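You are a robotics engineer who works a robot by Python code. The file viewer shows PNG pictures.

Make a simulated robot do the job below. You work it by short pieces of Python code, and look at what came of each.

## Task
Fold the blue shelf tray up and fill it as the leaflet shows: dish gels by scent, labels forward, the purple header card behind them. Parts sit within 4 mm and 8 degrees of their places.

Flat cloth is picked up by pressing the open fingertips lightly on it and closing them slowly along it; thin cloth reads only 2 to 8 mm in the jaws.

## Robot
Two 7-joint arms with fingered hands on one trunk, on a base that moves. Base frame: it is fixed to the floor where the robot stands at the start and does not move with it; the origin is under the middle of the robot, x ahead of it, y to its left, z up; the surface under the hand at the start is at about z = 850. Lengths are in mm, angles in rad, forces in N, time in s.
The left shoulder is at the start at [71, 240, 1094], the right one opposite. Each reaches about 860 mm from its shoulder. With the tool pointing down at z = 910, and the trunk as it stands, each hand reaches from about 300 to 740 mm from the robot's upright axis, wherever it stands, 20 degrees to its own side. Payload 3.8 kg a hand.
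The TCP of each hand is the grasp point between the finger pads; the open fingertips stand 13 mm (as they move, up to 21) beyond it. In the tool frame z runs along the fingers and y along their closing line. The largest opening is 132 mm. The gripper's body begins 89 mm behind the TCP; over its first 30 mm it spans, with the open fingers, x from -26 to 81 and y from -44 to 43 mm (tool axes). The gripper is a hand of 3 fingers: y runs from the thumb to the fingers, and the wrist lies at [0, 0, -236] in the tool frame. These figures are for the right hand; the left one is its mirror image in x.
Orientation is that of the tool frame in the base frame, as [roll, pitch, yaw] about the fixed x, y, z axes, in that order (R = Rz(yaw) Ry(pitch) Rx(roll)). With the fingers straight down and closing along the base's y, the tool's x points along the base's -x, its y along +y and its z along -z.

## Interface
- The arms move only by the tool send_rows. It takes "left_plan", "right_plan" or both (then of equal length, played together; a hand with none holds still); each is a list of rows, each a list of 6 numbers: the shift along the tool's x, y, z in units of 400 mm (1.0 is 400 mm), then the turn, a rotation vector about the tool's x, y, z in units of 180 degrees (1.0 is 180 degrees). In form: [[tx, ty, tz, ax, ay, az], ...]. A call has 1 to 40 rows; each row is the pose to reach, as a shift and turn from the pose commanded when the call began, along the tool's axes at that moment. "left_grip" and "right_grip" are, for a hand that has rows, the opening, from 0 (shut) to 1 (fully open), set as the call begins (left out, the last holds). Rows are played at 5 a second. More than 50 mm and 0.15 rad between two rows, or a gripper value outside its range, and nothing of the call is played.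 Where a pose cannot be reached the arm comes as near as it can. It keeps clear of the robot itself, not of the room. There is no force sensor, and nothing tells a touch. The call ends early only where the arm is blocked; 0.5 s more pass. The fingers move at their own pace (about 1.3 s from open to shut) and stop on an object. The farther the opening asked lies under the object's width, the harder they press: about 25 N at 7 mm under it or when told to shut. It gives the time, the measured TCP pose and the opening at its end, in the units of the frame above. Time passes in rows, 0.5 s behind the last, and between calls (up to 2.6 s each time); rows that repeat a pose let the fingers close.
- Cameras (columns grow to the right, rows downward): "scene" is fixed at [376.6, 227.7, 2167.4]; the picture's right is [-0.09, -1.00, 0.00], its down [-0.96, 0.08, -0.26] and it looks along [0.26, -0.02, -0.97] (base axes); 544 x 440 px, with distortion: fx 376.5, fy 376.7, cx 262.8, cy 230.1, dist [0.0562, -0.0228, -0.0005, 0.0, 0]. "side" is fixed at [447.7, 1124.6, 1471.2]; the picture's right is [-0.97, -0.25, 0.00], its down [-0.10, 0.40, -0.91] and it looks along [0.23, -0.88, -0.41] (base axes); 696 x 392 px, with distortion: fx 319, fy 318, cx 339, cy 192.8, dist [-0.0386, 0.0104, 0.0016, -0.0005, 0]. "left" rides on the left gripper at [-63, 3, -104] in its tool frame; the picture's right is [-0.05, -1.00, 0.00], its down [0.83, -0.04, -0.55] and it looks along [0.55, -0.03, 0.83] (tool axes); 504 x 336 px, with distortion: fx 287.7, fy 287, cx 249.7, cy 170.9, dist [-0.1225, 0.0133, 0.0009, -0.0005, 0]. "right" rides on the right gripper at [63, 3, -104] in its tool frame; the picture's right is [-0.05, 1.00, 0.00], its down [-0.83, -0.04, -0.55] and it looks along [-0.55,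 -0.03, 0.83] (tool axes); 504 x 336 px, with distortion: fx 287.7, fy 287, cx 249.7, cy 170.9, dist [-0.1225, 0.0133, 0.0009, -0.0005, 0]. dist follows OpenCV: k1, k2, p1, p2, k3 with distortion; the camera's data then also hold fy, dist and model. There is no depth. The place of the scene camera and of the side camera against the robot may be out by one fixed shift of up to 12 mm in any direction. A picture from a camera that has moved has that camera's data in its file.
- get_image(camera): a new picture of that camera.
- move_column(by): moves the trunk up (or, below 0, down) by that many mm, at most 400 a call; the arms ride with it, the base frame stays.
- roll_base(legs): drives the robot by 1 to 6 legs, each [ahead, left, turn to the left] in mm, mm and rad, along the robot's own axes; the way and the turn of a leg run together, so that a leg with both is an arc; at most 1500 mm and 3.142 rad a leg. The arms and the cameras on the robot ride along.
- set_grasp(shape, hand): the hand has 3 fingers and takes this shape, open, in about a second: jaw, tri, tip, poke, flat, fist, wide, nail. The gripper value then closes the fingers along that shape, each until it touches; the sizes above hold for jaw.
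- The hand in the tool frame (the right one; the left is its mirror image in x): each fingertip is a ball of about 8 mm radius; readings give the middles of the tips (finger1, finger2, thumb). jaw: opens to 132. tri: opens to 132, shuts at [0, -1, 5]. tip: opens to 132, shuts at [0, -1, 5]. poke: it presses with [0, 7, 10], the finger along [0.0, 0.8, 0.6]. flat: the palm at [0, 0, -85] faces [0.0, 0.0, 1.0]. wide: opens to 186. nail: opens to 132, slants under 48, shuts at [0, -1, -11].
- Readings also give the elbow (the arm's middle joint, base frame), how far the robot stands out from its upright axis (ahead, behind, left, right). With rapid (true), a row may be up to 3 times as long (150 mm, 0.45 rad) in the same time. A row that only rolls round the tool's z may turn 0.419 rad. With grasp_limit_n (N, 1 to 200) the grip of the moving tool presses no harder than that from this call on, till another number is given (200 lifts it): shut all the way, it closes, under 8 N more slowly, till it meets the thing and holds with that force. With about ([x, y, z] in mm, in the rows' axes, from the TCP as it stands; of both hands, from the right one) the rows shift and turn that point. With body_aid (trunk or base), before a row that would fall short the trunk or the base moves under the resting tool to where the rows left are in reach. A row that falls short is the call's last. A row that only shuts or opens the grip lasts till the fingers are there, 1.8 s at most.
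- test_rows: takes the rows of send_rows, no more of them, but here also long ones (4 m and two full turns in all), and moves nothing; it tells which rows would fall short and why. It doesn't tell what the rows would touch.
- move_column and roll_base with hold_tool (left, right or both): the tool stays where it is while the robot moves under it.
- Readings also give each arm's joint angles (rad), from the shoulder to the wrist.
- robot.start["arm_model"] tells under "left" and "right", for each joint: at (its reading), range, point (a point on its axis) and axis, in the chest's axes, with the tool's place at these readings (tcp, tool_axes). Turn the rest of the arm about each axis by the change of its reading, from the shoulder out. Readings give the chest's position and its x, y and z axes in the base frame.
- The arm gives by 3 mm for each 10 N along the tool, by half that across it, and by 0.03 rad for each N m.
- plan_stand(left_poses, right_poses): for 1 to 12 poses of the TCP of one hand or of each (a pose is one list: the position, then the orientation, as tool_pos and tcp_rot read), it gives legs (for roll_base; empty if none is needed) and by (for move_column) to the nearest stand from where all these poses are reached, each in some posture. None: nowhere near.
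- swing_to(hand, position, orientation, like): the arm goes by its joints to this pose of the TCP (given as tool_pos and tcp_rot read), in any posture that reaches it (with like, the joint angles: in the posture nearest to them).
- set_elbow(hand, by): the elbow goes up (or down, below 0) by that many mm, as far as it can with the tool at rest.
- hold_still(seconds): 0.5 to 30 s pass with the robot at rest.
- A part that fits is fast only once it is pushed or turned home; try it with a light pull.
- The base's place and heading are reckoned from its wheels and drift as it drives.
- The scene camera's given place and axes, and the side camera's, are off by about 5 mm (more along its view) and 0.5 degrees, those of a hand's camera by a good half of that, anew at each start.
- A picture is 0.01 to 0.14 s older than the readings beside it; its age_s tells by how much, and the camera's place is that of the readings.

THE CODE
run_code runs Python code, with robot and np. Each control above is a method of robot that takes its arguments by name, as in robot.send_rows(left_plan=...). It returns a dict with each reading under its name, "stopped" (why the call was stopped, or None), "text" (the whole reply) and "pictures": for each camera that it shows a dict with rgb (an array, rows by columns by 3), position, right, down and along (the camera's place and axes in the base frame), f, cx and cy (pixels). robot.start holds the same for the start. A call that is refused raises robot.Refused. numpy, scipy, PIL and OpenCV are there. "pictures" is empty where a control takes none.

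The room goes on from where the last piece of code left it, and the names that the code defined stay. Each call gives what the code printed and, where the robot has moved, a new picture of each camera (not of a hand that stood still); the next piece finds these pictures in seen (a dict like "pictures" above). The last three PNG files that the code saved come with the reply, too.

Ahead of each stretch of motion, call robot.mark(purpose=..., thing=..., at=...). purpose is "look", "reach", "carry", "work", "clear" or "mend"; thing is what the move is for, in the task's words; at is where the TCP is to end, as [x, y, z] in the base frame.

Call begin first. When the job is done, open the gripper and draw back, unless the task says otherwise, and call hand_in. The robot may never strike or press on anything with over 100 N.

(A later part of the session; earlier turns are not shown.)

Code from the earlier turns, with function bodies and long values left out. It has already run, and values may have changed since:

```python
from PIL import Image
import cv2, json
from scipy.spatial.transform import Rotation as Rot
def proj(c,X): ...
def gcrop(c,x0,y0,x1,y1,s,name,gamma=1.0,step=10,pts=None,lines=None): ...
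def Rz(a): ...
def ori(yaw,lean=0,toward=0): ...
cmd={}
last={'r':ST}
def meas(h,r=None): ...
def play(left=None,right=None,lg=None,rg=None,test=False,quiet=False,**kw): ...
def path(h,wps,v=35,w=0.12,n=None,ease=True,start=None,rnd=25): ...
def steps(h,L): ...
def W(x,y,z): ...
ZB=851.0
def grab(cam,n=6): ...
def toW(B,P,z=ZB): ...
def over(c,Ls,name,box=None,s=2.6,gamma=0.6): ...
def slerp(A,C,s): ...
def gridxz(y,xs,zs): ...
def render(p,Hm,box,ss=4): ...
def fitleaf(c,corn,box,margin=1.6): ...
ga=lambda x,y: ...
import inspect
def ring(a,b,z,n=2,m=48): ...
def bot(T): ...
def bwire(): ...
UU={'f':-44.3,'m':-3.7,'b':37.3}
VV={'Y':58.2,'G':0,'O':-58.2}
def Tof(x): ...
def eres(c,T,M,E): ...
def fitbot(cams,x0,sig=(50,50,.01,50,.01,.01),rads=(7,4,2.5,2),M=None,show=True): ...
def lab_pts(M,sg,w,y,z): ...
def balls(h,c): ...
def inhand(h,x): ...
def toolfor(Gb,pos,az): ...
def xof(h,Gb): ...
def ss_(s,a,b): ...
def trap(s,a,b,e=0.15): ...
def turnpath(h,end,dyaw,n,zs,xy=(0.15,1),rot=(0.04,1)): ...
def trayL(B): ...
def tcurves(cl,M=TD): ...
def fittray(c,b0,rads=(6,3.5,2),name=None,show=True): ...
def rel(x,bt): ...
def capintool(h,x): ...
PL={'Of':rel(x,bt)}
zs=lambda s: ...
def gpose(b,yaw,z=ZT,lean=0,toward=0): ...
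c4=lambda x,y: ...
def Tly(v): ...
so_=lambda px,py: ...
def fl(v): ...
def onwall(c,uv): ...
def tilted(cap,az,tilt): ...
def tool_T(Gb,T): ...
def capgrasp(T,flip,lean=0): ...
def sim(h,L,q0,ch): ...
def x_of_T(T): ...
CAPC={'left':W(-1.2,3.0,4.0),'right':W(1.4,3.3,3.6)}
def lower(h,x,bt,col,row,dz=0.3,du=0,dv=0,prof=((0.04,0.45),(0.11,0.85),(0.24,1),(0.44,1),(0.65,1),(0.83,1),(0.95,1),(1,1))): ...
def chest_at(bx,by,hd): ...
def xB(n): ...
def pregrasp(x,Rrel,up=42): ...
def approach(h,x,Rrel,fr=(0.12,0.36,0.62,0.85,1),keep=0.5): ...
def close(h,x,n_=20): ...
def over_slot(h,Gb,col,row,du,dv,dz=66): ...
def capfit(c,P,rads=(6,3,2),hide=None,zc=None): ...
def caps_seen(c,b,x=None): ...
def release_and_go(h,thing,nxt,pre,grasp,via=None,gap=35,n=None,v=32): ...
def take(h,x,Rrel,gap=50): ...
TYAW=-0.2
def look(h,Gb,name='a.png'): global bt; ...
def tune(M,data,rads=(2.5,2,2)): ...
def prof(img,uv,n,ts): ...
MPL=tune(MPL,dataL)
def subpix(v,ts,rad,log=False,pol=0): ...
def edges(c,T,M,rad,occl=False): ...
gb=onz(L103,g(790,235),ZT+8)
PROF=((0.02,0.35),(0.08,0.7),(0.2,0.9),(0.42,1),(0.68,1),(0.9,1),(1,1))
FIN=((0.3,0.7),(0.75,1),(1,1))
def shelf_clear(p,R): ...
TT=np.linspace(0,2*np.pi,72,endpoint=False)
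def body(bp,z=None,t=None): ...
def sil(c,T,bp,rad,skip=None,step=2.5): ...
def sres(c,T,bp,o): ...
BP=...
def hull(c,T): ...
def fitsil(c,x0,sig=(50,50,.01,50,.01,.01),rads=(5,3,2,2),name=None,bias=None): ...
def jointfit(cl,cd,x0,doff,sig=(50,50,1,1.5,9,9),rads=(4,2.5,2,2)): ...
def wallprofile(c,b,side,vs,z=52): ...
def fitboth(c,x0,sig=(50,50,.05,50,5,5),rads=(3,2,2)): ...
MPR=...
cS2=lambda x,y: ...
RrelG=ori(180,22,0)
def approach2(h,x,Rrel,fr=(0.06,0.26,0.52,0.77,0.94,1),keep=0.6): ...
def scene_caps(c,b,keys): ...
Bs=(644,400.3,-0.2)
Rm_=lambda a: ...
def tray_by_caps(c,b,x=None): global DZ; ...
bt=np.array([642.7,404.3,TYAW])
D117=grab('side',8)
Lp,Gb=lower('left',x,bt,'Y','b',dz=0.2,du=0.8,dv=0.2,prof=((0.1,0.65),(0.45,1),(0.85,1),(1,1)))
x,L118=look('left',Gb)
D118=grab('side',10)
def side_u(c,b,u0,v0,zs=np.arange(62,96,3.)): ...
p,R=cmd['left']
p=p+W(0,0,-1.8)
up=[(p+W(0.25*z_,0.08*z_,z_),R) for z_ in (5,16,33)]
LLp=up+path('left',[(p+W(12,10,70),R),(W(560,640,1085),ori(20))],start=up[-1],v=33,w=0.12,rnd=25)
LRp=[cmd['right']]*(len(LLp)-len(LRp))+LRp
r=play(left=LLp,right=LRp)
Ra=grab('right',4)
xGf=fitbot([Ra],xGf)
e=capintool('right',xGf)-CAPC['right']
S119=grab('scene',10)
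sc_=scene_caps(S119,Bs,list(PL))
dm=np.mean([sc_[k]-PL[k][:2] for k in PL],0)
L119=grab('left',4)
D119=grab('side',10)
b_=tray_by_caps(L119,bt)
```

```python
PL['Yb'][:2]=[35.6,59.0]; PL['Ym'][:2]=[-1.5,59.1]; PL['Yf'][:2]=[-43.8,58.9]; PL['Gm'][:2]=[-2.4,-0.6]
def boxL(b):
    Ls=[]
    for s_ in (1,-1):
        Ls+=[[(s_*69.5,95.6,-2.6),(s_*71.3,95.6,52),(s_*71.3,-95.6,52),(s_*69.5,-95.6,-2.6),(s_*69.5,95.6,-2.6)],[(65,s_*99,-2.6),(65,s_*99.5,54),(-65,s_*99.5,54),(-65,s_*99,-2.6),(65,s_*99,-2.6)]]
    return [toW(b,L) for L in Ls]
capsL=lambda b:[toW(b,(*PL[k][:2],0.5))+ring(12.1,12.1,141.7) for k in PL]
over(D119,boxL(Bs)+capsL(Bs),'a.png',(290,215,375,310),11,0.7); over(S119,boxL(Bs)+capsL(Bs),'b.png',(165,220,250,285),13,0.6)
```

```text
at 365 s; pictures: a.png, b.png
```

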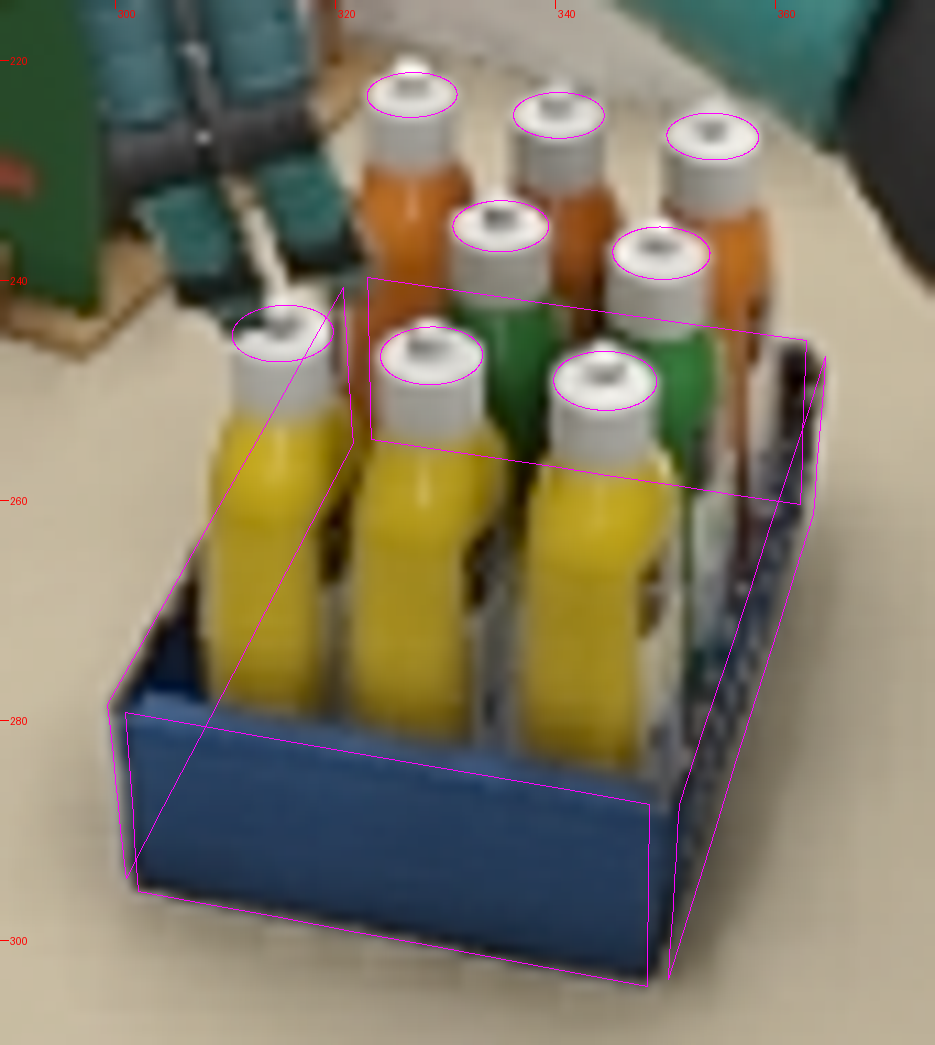

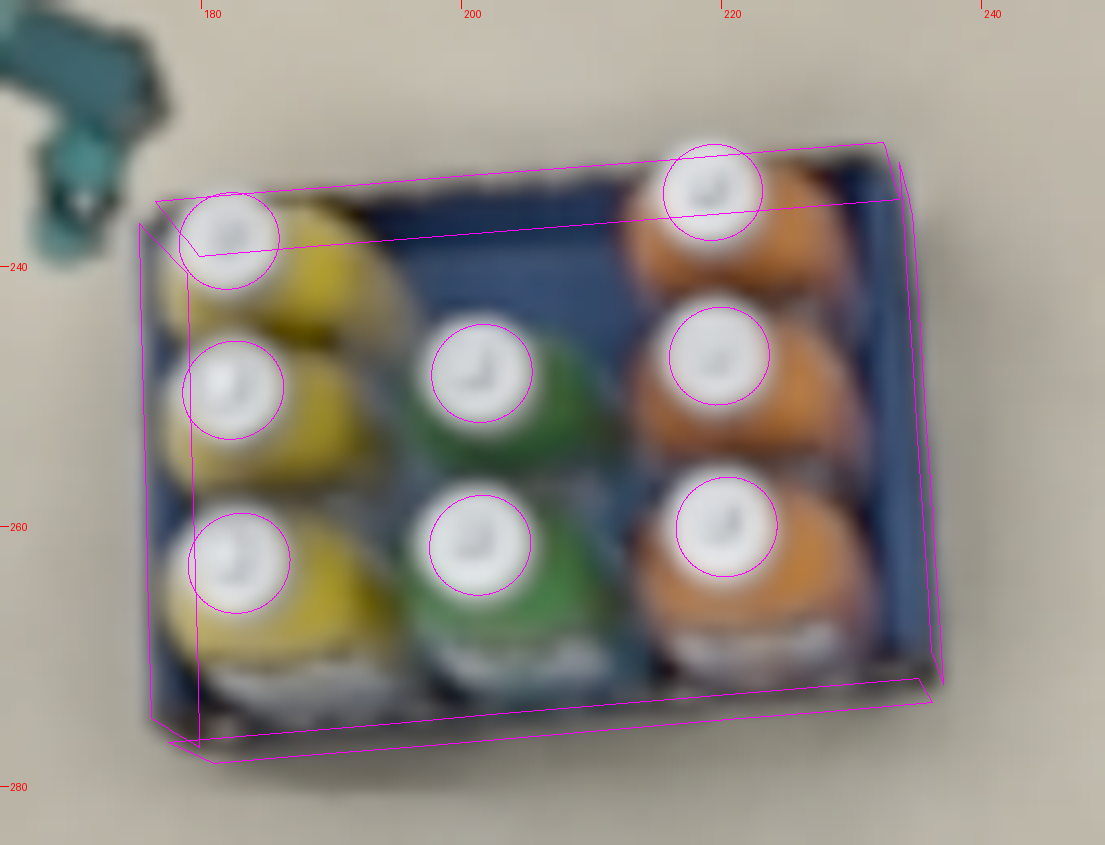

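```python
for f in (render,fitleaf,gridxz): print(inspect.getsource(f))
print(ga,gb if np.ndim(gb)==0 else None)
```

```text
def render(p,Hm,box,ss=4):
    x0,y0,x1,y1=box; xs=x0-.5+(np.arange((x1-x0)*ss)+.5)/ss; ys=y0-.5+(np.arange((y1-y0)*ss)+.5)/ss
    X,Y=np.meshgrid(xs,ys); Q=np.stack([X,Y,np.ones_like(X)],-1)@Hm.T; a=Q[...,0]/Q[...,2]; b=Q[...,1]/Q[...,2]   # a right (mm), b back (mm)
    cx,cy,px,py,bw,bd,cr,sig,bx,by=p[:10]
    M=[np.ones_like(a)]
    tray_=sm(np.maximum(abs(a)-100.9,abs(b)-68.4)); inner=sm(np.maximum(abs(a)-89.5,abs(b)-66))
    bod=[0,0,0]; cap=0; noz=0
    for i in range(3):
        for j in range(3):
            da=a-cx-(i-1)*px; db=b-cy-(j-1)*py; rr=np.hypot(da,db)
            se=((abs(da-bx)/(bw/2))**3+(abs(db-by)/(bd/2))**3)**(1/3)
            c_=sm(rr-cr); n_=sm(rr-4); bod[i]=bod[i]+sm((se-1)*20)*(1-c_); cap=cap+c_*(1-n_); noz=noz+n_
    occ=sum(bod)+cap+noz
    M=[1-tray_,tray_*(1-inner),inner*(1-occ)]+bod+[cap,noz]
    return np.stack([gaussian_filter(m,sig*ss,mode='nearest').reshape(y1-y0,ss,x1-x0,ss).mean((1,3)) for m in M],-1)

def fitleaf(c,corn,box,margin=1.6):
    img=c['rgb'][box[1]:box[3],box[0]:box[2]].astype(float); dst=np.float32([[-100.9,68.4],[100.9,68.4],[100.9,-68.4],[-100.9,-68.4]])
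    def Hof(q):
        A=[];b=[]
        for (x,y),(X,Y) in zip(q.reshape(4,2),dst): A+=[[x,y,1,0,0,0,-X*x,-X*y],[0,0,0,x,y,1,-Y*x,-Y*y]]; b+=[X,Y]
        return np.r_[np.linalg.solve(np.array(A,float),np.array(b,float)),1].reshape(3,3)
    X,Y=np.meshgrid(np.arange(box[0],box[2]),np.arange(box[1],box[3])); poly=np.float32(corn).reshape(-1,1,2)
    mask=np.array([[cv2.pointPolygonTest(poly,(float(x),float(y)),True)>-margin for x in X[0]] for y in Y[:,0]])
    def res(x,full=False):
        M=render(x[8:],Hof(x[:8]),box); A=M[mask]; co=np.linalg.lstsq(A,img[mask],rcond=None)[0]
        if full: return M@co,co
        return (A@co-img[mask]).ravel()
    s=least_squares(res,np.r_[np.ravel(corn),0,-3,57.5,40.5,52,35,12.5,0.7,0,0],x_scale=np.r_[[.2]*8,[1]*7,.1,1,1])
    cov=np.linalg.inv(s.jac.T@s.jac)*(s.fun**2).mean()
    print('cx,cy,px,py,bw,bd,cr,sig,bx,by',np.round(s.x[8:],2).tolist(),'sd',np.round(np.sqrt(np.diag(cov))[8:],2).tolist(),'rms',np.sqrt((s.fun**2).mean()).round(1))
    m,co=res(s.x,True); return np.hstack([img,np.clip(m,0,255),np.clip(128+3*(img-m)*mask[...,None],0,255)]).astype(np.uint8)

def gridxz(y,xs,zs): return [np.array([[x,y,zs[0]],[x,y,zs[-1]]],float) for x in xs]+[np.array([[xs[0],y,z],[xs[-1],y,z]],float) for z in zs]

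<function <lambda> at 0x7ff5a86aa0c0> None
at 365 s; pictures: none, as the robot has not moved
```

```python
Sx2=grab('scene',24); Dx2=grab('side',24)
a=fitleaf(Sx2,[(269.2,89.3),(306.4,93.2),(303.2,113.7),(268.1,110.1)],(263,84,312,119))
b=fitleaf(Dx2,[(262.1,91.5),(279.9,87.9),(285.5,105.5),(267.9,109.5)],(257,83,291,115))
Image.fromarray(a).resize((a.shape[1]*8,a.shape[0]*8),Image.BICUBIC).save('a.png'); Image.fromarray(b).resize((b.shape[1]*11,b.shape[0]*11),Image.BICUBIC).save('b.png')
```

```text
cx,cy,px,py,bw,bd,cr,sig,bx,by [0.25, -3.68, 58.63, 40.85, 43.8, 29.52, 12.75, 0.53, 1.51, 0.49] sd [0.12, 0.1, 0.08, 0.07, 0.34, 0.26, 0.13, 0.01, 0.14, 0.14] rms 6.5
Traceback (most recent call last):
  File "code208", line 4, in <module>
    b=fitleaf(Dx2,[(262.1,91.5),(279.9,87.9),(285.5,105.5),(267.9,109.5)],(257,83,291,115))
  File "code122", line 33, in fitleaf
    cov=np.linalg.inv(s.jac.T@s.jac)*(s.fun**2).mean()
        ~~~~~~~~~~~~~^^^^^^^^^^^^^^^
numpy.linalg.LinAlgError: Singular matrix
at 365 s; pictures: none, as the robot has not moved
```

```python
t=robot.test_rows(left_plan=[[0]*6],right_plan=[[0]*6]); print(t['text'])
for h,cands in (('left',[meas('left'),LLp[6]]),('right',[meas('right'),LRp[6]])):
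    for p_,R_ in cands: print(h,[np.round(p_+R_@np.array(t_)).tolist() for t_ in last['r'][h+'_fingertips']])
```

```text
every row is in reach
left fingertips at the last pose, as now bent (base frame): [[662.0, 539.0, 1058.0], [640.0, 531.0, 1064.0], [667.0, 485.0, 1060.0]]
right fingertips at the last pose, as now bent (base frame): [[806.0, -288.0, 1005.0], [828.0, -288.0, 1014.0], [814.0, -357.0, 1010.0]]
left [[660.0, 538.0, 1057.0], [638.0, 529.0, 1064.0], [664.0, 484.0, 1059.0]]
left [[656.0, 546.0, 1059.0], [634.0, 538.0, 1066.0], [660.0, 493.0, 1060.0]]
right [[806.0, -289.0, 1005.0], [829.0, -291.0, 1014.0], [814.0, -358.0, 1010.0]]
right [[805.0, -287.0, 1005.0], [828.0, -288.0, 1013.0], [814.0, -356.0, 1010.0]]
at 365 s; pictures: scene, side
```

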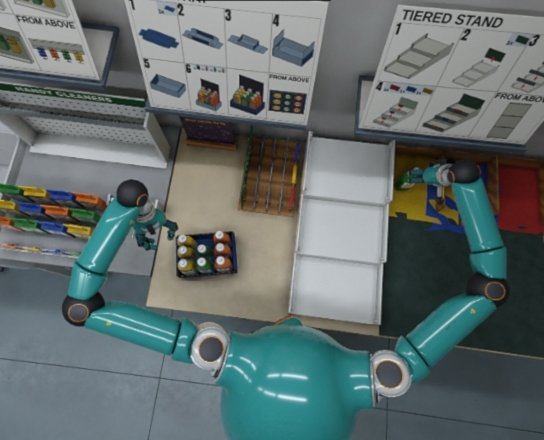

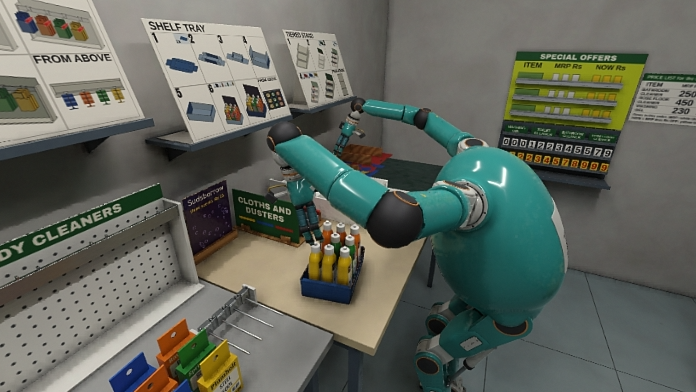

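```python
import re
def recover(h):
    A=[];Bw=[]
    for sh in ((0,0,0),(1,0,0),(0,1,0),(0,0,1),(-1,0,0),(0,-1,0),(0,0,-1)):
        t=robot.test_rows(**{h+'_plan':[list(sh)+[0,0,0]]})['text']; m=re.search(h+r' fingertips at the last pose.*?: (\[\[.*?\]\])',t)
        if not m: continue
        Bw.append(np.mean(json.loads(m.group(1)),0)); A.append(np.mean(last['r'][h+'_fingertips'],0)+400*np.array(sh))
    A=np.array(A);Bw=np.array(Bw); R=Rot.align_vectors(Bw-Bw.mean(0),A-A.mean(0))[0].as_matrix(); p=Bw.mean(0)-R@A.mean(0)
    print(h,len(A),np.round(p,1),'fit',np.abs(A@R.T+p-Bw).max().round(1),'vs measured',np.round(p-meas(h)[0],1),np.round(np.degrees(Rot.from_matrix(R@meas(h)[1].T).as_rotvec()),1)); return p,R
cl_=recover('left'); cr_=recover('right'); print(LRp[6][0])
```

```text
left 7 [ 659.9  510.6 1065. ] fit 0.3 vs measured [2.6 1.1 0.8] [ 0.2  0.2 -0.2]
right 7 [ 814.3 -322.1 1013.5] fit 0.3 vs measured [-0.2  1.6 -0.3] [-0.1 -0.1  0.3]
[ 813.9 -321.1 1013.6]
at 365 s; pictures: scene, side
```

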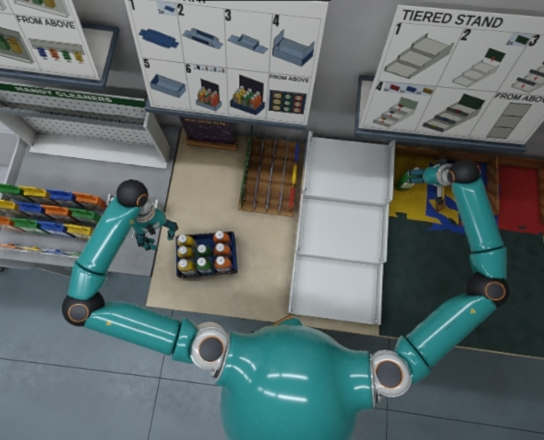

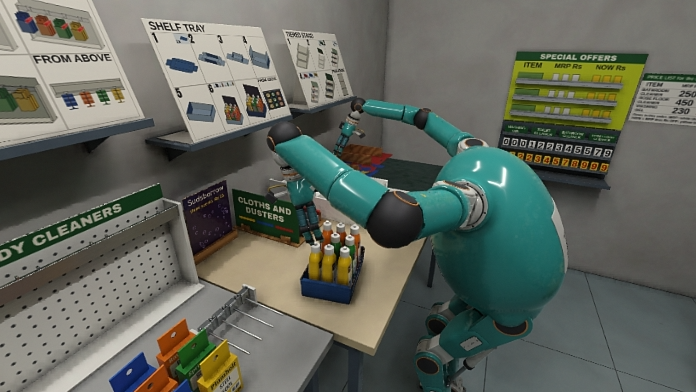

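```python
cmd['left']=cl_; cmd['right']=cr_; bt=np.array([643.2,402.8,TYAW])
xm=np.r_[toW(bt,(*PL['Ym'][:2],0)),180,0,0]; Rrel=ori(180); pre=pregrasp(xm,Rrel,40)
LLp=path('left',[(pre[0]+W(2,8,14),slerp(cl_[1],pre[1],0.9)),pre],v=20,w=0.09,n=7)
MP=MPR; LRp=approach2('right',xGf,RrelG); print(steps('left',LLp))
robot.mark(purpose='mend',thing='yellow dish gel 3 mm off its place',at=np.round(pregrasp(xm,Rrel,0)[0],1).tolist())
r=play(left=LLp,right=LRp,lg=40/132)
Ra=grab('right',4); xGf=fitbot([Ra],xGf); e=capintool('right',xGf)-CAPC['right']; print('off',e); fitbot([Ra],xGf,sig=(50,50,.05,50,5,5))
over(Ra,bot(Tof(xGf))+balls('right',Ra),'a.png')
MP=MPL; L120=grab('left',6); bt=tray_by_caps(L120,bt)
for k in PL:
    f_=capfit(L120,toW(bt,(*PL[k][:2],0.3+DZ)))
    if f_: print(k,np.round((Rz(-bt[2])@(f_[0]-W(bt[0],bt[1],0)))[:2],1),f_[1],round(f_[2],2))
over(L120,boxL(bt)+capsL(bt),'b.png'); wallprofile(L120,bt,1,np.arange(-80,-20,2.),52.5+DZ+1.3)
```

```text
sideways [ 0.1  2.  -0. ] along [ 29.   -1.4 -27.9]
(np.float64(13.091914625413756), 0.0852533648131989)
t 366.5 stopped None
  left [ 642.8  459.4 1027.3] err [ 0.9  0.5 -1.2] rot [-0.1 -0.1  0. ] gap 39.5 q [2.1, 2.02, -1.32, 2.19, -1.13, 1.72, -0.68] elb [440.1, 671.8, 1206.7]
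  right [ 842.4 -321.9  985.6] err [-1.  -0.4  0. ] rot [ 0.2 -0.1 -0.1] gap 52.1 q [1.96, 1.17, -1.34, 1.07, 1.66, -1.29, -1.4] elb [456.6, -322.9, 1167.9]
bottle [843.4, -317.5, 848.4, 177.0, -0.0, 0.0] n 94 mad 0.32
off [-0.7  1.2  0.1]
bottle [843.7, -317.5, 848.4, 177.0, -0.0, -0.2] n 95 mad 0.35
  caps ['Om', 'Yf', 'Gm', 'Ym', 'Ob', 'Yb'] [643.4 401.9  -2.3] res [ 0.3  0.1 -0.2 -0.1  0.2 -0.2 -0.1 -0.1  0.2  0.5 -0.4 -0.2]
Of [-44.7 -57.1] 17 0.05
Om [ -2.6 -57.8] 40 0.23
Yf [-44.   58.8] 40 0.02
Gm [-2.  -0.6] 22 0.24
Ym [-1.7 59. ] 38 0.21
Ob [ 38.2 -58. ] 40 0.04
Yb [35.2 58.8] 40 0.19
side 1 64:8/27 65:4/21 66:6/23 67:5/15 68:34/25 69:56/37 70:22/9 71:37/26 72:42/34 73:25/19 74:7/5 75:0/0
at 366 s; pictures: scene, right, left, side, a.png, b.png
```

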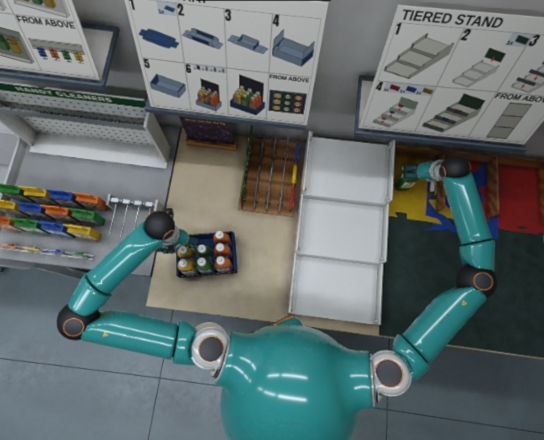

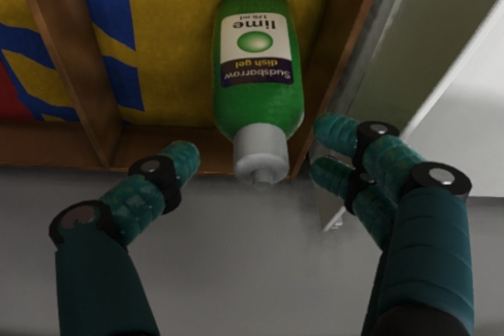

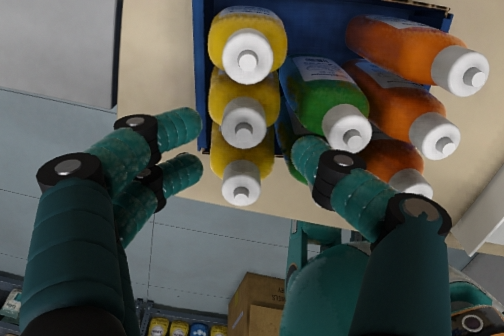

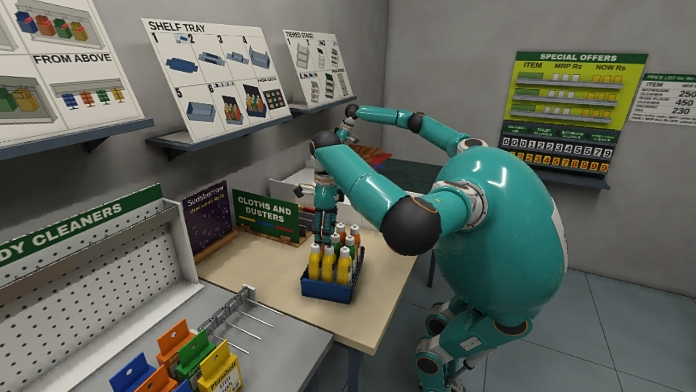

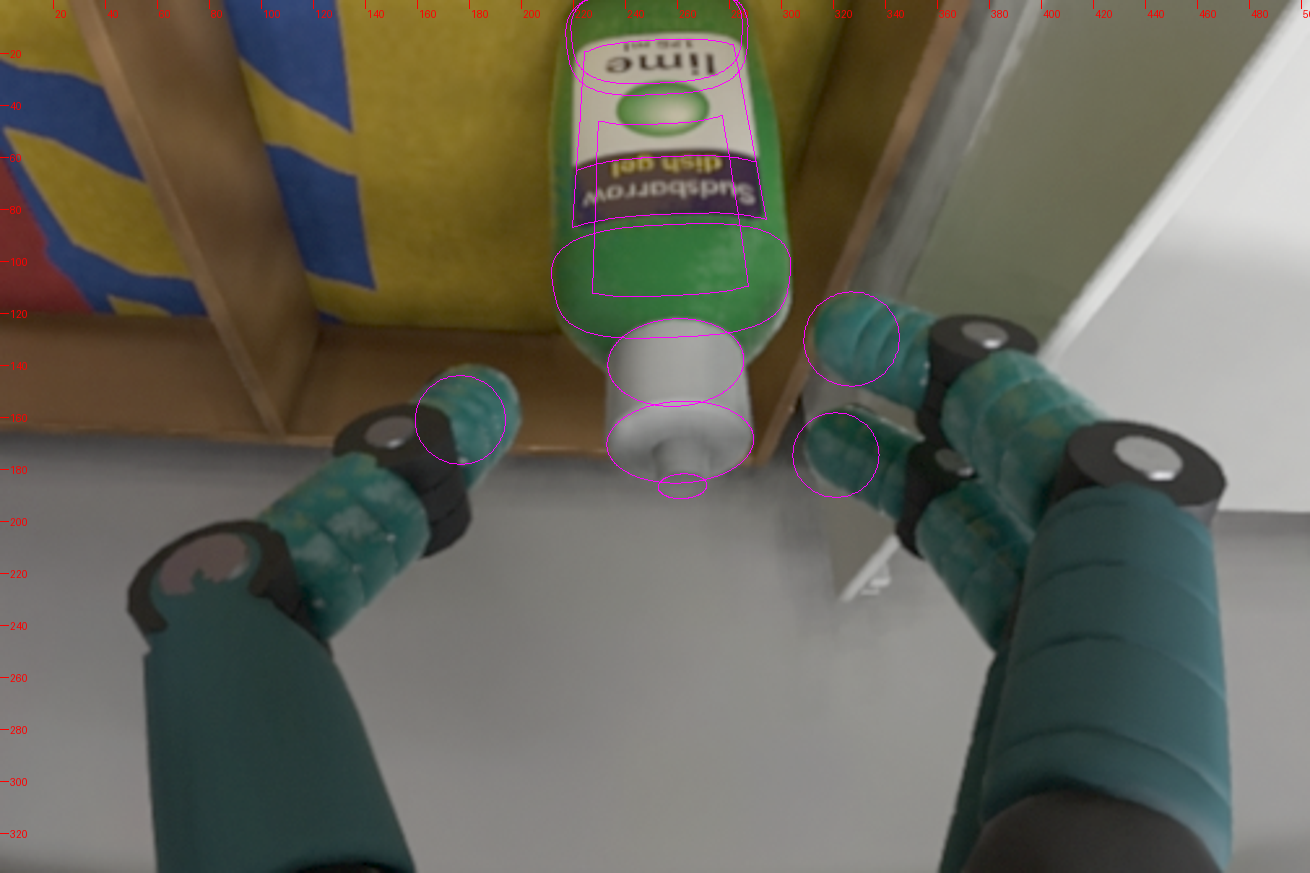

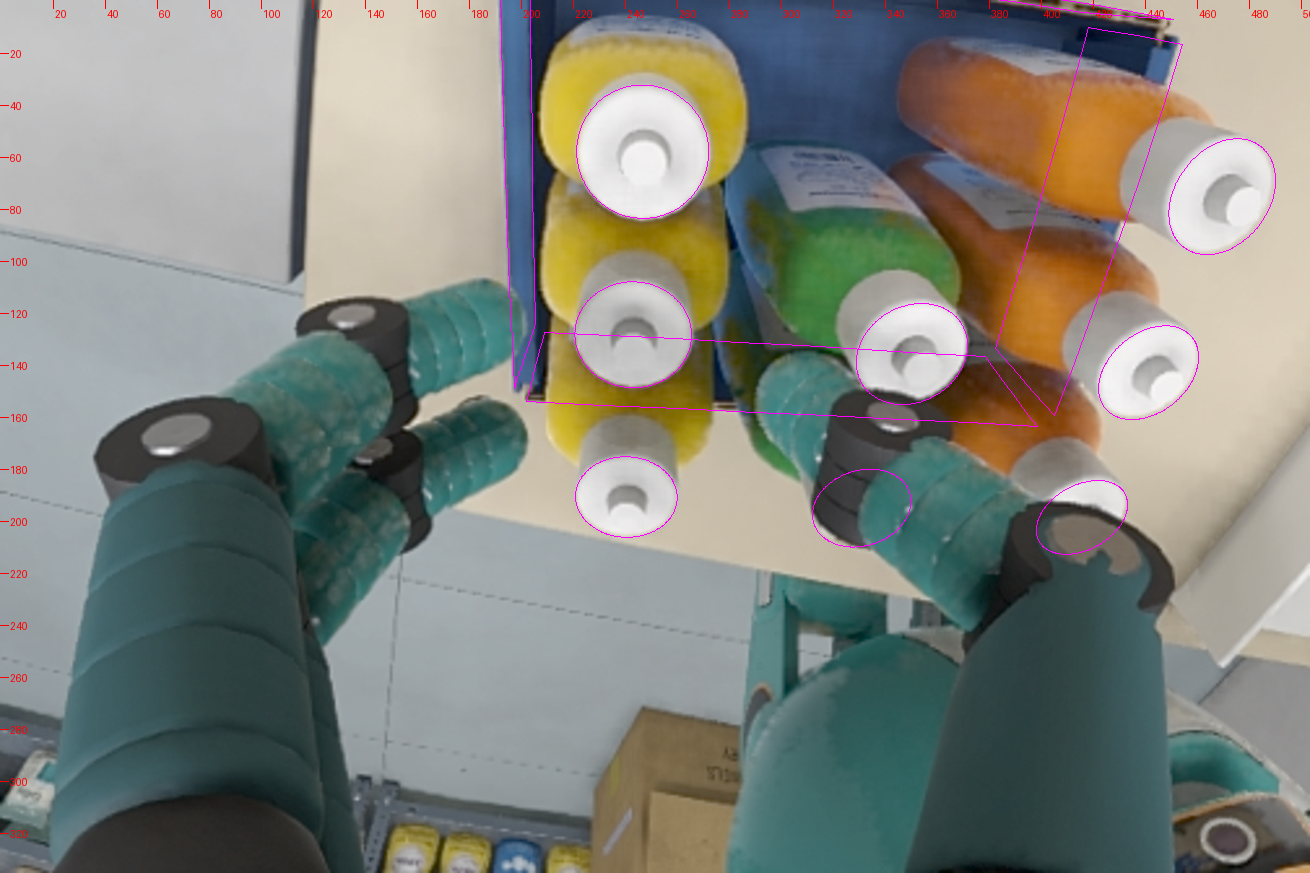

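```python
import inspect
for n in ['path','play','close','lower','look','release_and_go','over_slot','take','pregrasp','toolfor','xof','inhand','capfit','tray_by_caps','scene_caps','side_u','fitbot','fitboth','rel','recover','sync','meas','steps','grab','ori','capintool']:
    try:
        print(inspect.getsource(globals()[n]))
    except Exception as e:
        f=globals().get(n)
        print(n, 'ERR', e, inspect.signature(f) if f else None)
```

```text
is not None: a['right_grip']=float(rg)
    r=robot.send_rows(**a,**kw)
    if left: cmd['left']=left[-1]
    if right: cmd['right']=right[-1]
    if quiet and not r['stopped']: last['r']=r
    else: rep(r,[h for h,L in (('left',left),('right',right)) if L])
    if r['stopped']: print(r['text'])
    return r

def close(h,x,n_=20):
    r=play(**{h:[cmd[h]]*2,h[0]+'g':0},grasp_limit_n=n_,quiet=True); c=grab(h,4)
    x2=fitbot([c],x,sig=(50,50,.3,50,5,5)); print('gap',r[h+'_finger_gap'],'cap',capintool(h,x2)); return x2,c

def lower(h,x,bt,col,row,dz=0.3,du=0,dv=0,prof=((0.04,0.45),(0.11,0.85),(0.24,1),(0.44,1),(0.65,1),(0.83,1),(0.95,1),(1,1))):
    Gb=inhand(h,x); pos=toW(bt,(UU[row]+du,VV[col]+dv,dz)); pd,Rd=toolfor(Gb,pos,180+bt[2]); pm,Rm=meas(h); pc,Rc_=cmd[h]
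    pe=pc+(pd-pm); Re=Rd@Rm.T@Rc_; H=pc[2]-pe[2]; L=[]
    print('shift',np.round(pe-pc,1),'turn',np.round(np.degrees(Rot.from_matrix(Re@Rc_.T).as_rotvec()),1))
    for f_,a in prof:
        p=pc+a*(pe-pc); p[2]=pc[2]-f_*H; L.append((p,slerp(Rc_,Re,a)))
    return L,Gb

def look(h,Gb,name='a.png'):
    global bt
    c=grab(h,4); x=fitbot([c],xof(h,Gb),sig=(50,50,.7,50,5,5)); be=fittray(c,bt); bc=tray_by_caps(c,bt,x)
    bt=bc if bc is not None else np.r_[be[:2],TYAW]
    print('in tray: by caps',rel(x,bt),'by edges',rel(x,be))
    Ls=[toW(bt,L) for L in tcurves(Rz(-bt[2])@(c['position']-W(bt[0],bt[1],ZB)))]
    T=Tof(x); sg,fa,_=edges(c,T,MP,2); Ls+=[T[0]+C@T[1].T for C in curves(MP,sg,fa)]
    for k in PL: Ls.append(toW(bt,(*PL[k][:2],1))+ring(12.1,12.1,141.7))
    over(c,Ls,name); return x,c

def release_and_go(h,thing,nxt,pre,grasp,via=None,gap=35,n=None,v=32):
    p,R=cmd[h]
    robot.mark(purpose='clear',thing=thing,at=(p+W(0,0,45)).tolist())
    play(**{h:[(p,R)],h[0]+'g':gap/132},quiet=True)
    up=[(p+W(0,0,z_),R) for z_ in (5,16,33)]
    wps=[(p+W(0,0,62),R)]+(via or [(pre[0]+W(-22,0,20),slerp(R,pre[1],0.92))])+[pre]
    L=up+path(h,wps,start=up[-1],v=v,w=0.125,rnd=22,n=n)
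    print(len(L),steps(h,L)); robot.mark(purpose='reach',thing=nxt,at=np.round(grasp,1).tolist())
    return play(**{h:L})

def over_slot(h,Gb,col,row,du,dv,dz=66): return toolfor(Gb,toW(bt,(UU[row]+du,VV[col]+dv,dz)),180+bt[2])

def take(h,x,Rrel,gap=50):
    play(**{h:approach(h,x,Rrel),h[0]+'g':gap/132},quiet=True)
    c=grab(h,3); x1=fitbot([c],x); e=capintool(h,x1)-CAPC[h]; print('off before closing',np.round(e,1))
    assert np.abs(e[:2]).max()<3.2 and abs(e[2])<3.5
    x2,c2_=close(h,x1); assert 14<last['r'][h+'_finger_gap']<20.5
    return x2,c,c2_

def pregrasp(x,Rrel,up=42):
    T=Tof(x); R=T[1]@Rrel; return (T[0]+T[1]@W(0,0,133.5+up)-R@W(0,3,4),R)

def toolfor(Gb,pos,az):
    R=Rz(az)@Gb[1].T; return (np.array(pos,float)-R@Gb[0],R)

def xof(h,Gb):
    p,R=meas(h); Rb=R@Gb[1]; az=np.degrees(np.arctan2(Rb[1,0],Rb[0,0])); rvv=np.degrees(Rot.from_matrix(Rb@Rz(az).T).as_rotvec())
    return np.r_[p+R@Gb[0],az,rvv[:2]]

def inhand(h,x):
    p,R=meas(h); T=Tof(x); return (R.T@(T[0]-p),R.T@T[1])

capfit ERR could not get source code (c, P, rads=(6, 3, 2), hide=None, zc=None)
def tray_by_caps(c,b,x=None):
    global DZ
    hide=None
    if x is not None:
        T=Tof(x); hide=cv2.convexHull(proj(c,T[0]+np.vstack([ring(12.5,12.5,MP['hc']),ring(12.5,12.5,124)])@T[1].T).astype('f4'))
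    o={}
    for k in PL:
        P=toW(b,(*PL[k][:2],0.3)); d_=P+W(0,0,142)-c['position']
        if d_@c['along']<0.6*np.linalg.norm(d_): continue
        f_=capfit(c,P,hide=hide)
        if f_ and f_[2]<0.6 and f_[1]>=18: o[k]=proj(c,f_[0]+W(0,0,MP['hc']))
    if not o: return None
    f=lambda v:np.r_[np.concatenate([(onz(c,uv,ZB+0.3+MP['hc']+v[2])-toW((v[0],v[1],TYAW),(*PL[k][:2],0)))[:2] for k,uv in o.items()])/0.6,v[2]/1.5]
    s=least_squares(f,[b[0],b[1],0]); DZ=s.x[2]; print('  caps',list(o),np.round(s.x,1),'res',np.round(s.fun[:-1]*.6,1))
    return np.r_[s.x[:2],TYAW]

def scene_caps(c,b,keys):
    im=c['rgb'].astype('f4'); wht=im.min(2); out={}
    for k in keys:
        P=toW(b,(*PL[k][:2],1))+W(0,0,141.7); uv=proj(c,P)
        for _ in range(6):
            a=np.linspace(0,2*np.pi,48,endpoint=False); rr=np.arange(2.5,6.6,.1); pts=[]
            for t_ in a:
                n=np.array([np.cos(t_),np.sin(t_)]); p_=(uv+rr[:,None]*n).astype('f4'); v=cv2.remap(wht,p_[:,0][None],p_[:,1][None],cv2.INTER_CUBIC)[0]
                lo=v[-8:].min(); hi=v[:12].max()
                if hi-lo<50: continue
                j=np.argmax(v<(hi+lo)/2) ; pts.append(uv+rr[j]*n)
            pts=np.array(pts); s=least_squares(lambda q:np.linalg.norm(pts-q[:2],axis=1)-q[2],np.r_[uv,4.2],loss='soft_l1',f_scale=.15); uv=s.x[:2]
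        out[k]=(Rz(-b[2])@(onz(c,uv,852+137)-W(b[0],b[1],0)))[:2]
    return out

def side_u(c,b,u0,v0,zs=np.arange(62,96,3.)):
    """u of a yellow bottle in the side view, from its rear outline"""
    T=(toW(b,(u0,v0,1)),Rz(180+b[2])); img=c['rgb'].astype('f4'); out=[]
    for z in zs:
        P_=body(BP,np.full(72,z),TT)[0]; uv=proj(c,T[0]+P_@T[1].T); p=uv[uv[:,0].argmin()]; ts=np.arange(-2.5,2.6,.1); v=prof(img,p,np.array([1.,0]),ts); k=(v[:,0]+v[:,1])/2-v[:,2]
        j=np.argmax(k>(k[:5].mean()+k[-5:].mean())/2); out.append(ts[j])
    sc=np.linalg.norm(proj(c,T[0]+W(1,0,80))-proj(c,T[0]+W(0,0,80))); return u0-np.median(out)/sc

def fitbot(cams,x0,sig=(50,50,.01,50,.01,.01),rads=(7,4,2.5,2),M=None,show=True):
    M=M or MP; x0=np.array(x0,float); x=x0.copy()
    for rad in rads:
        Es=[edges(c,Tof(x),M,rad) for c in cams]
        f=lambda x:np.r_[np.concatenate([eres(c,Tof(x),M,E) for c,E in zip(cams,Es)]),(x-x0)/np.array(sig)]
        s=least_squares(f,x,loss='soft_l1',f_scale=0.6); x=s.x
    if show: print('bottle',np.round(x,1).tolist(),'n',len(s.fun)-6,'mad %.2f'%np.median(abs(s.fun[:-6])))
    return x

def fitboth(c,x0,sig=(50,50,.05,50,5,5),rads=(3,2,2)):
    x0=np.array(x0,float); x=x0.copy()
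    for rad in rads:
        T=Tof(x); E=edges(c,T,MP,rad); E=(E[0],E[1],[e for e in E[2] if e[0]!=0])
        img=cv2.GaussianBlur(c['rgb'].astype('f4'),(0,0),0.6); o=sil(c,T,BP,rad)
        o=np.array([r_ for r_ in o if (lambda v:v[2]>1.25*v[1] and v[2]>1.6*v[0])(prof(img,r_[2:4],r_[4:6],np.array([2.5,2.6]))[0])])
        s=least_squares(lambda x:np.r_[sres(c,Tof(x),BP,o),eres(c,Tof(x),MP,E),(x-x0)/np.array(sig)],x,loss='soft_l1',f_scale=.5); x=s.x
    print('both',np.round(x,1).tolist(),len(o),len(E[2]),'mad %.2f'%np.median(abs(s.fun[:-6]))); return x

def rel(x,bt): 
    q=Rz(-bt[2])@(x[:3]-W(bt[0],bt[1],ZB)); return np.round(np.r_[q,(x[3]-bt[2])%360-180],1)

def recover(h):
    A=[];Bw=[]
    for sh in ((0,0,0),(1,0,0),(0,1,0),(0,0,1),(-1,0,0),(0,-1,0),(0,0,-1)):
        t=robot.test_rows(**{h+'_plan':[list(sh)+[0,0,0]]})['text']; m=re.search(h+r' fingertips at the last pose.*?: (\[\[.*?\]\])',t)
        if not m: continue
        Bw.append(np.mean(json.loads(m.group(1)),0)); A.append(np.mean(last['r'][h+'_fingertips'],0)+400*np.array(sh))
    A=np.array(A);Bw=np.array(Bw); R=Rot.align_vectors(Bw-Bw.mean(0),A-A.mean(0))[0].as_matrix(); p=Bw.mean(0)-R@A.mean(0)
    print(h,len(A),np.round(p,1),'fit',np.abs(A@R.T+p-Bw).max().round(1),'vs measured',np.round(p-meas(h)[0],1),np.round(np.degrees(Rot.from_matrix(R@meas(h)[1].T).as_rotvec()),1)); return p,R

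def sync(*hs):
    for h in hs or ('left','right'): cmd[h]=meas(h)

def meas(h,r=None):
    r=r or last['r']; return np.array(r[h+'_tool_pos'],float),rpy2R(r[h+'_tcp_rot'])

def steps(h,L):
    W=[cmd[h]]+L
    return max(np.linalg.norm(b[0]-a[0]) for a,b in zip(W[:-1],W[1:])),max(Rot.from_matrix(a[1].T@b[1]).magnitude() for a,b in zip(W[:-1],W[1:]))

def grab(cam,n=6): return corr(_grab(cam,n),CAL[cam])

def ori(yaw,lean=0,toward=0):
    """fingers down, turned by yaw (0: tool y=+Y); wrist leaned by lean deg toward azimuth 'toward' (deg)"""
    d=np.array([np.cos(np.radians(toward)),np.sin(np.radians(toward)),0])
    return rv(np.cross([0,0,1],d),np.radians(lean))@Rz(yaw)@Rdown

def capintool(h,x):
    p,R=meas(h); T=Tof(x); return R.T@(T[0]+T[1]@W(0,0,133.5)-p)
at 366 s; pictures: none, as the robot has not moved
```

```python
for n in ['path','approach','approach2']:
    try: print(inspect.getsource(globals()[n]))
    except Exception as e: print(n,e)
print(PL, UU, VV, bt, Bs, xm, PROF, FIN, CAPC, DZ, TYAW)
S=grab('scene',8); D=grab('side',8); c=grab('left',4)
print(scene_caps(S,Bs,list(PL)))
from PIL import Image
Image.fromarray(c['rgb'].astype('u1')).resize((1008,672),Image.LANCZOS).save('a.png')
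Image.fromarray(S['rgb'].astype('u1')).resize((1088,880),Image.LANCZOS).save('b.png')
Image.fromarray(D['rgb'].astype('u1')).resize((1392,784),Image.LANCZOS).save('c.png')
```

```text
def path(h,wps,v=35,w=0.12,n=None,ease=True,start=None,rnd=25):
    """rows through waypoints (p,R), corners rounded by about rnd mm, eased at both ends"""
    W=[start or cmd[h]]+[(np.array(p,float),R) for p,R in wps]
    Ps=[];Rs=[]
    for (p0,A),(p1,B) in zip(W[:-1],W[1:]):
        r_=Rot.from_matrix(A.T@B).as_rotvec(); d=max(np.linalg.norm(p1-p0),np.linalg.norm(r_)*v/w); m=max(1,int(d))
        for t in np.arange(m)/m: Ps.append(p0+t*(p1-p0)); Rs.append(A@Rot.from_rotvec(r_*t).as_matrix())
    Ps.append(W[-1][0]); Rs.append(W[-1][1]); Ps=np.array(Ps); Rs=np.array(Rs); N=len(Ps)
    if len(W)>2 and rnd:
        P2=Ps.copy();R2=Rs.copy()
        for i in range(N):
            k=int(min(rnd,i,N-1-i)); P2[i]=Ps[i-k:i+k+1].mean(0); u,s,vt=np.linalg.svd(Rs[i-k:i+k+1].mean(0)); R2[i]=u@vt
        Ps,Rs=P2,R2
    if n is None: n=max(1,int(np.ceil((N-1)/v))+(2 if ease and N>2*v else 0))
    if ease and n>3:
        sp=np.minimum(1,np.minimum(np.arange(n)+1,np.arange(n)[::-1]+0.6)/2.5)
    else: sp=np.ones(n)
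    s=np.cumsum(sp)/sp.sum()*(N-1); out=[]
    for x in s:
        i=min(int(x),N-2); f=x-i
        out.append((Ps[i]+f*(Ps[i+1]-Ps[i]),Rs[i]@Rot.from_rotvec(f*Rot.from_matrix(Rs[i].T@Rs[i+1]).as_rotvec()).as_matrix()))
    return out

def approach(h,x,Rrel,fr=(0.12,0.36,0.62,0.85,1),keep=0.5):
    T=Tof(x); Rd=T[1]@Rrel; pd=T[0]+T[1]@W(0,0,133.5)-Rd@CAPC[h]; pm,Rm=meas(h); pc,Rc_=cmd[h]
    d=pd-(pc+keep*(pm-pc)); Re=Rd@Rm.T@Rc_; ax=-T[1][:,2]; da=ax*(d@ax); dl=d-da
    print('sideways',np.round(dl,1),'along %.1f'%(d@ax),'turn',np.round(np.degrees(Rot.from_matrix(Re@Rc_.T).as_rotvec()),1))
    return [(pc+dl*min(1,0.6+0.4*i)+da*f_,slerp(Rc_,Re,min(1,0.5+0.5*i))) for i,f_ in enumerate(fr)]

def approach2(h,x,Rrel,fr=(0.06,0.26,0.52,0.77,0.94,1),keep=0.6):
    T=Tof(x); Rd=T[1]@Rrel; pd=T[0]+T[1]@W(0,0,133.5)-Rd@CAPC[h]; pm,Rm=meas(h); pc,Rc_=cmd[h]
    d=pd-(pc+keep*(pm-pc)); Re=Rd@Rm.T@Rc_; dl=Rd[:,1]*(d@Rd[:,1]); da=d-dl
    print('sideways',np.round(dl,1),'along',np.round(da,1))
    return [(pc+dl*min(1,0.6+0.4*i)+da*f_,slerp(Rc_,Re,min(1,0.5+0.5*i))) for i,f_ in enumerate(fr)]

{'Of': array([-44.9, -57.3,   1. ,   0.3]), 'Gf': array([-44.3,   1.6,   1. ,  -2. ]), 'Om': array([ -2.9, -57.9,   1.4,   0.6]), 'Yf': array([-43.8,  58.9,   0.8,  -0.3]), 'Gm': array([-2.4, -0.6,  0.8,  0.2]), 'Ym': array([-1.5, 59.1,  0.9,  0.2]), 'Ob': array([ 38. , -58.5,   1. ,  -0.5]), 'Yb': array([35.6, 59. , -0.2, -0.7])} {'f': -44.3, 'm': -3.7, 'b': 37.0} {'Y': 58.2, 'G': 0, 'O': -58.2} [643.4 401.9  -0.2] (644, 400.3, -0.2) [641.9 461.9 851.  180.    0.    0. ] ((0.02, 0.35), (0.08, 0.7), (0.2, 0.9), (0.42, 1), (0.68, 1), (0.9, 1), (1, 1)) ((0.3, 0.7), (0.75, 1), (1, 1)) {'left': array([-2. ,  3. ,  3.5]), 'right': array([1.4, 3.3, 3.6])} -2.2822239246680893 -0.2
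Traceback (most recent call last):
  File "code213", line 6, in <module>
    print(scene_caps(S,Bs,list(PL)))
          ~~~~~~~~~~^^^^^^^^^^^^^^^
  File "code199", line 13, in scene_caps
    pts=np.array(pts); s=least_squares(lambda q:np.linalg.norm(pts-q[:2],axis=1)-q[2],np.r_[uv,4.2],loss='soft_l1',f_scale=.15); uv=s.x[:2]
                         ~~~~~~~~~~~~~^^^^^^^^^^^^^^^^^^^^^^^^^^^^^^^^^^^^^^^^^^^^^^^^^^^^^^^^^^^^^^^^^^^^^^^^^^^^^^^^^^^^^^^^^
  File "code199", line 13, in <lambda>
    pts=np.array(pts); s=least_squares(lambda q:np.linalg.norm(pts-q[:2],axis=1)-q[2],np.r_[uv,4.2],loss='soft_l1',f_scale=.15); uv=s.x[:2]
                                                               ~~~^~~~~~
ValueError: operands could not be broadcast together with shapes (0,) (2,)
at 366 s; pictures: none, as the robot has not moved
```

```python
from PIL import Image
Image.fromarray(np.clip(c['rgb'],0,255).astype('u1')).resize((1008,672),Image.LANCZOS).save('a.png')
Image.fromarray(np.clip(S['rgb'],0,255).astype('u1')).resize((1088,880),Image.LANCZOS).save('b.png')
Image.fromarray(np.clip(D['rgb'],0,255).astype('u1')).resize((1392,784),Image.LANCZOS).save('c.png')
print(meas('left'), last['r']['left_finger_gap'])
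```

```text
(array([ 642.8,  459.4, 1027.3]), array([[-1., -0.,  0.],
       [-0.,  1., -0.],
       [-0., -0., -1.]])) 39.5
at 366 s; pictures: a.png, b.png, c.png
```

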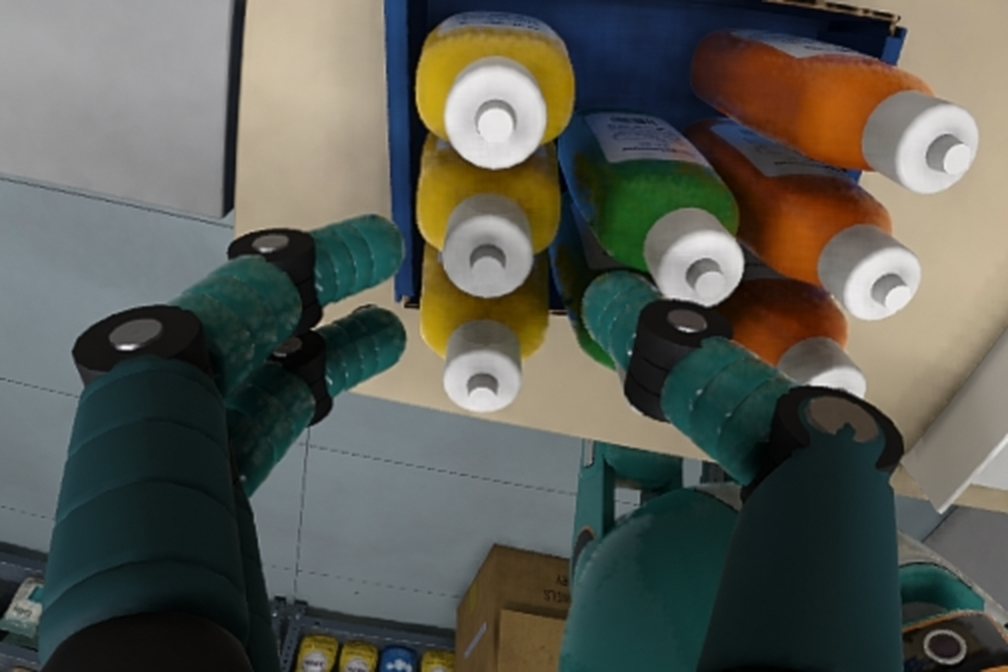

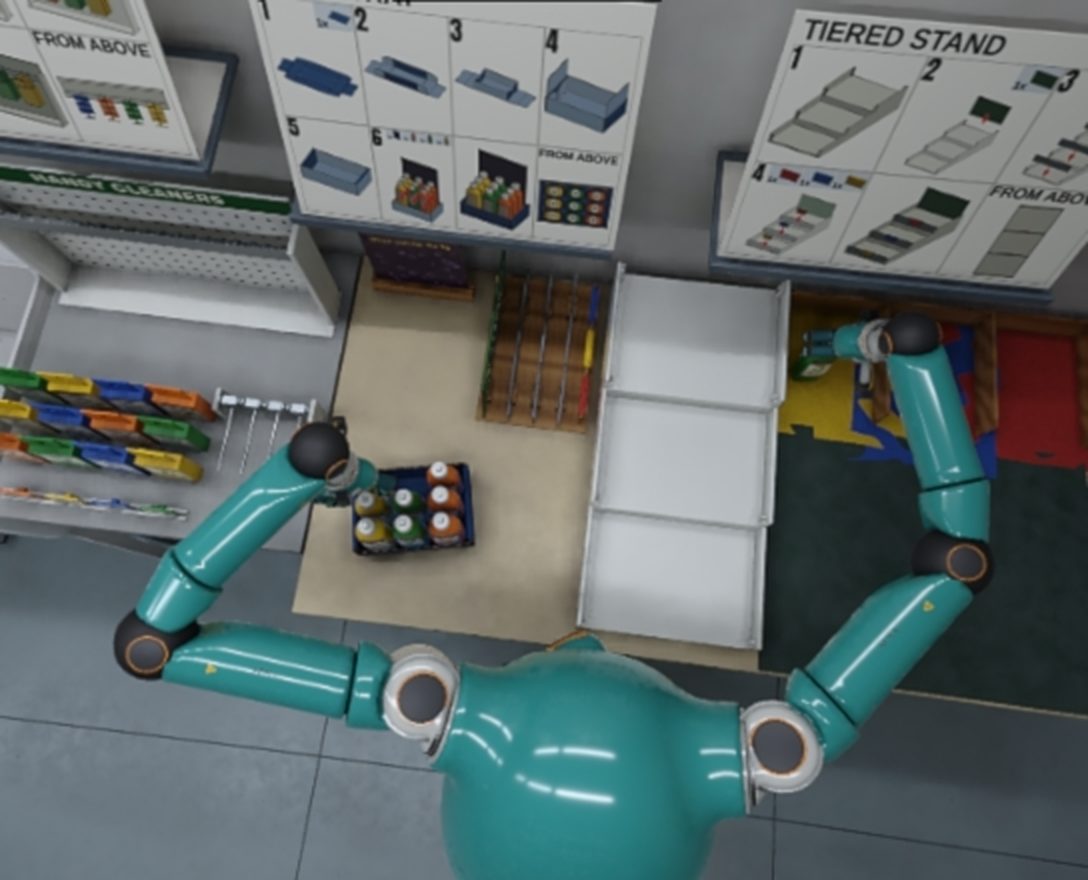

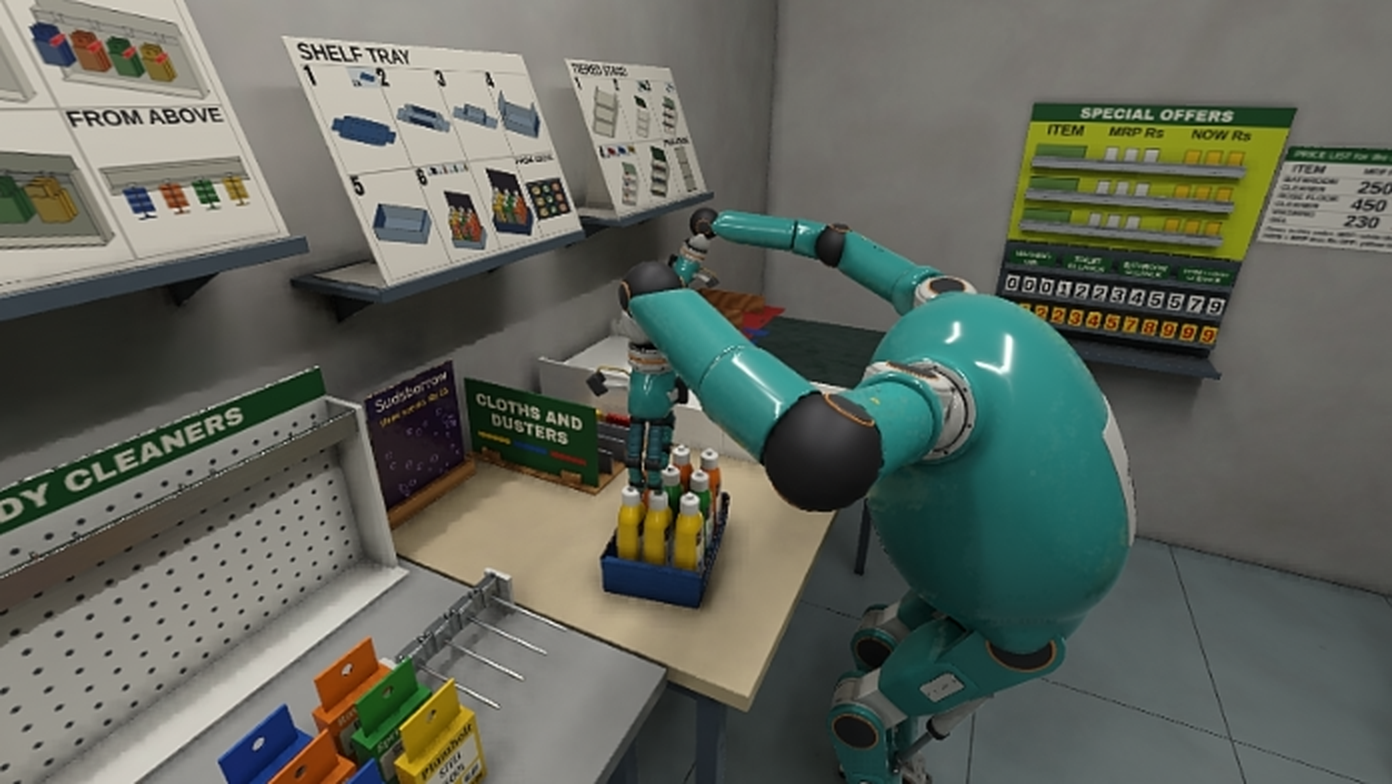

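```python
MP=MPL
b1=tray_by_caps(c,bt); print(b1,DZ)
for k in PL:
    P=toW(b1,(*PL[k][:2],0.3)); f_=capfit(c,P)
    print(k, None if not f_ else (np.round(Rz(-b1[2])@(f_[0]-W(b1[0],b1[1],ZB)),1),f_[1],round(f_[2],2)))
print(capintool('left',xm)-CAPC['left'], ZB, MP['hc'])
for k in ('Yf','Ym','Yb'): print(k, side_u(D,Bs,PL[k][0],PL[k][1]))
```

```text
caps ['Om', 'Yf', 'Gm', 'Ym', 'Ob', 'Yb'] [643.4 401.9  -2.3] res [ 0.3  0.1 -0.2 -0.1  0.2 -0.2 -0.1 -0.1  0.2  0.5 -0.4 -0.2]
[643.4 401.9  -0.2] -2.3031425390155316
Of (array([-43.2, -55.3,   0.3]), 17, np.float64(0.01))
Gf None
Om (array([ -1.5, -55.9,   0.3]), 40, np.float64(0.24))
Yf (array([-42.3,  58.8,   0.3]), 40, np.float64(0.26))
Gm (array([-1. ,  0.2,  0.3]), 20, np.float64(0.13))
Ym (array([-0.6, 59.1,  0.3]), 36, np.float64(0.2))
Ob (array([ 38.6, -56.1,   0.3]), 40, np.float64(0.2))
Yb (array([35.7, 58.8,  0.3]), 40, np.float64(0.24))
[ 2.9 -0.4 39.3] 851.0 143.4597751401742
Yf -43.66494804313984
Ym -1.7760594475796738
Yb 35.45923515584643
at 366 s; pictures: none, as the robot has not moved
```

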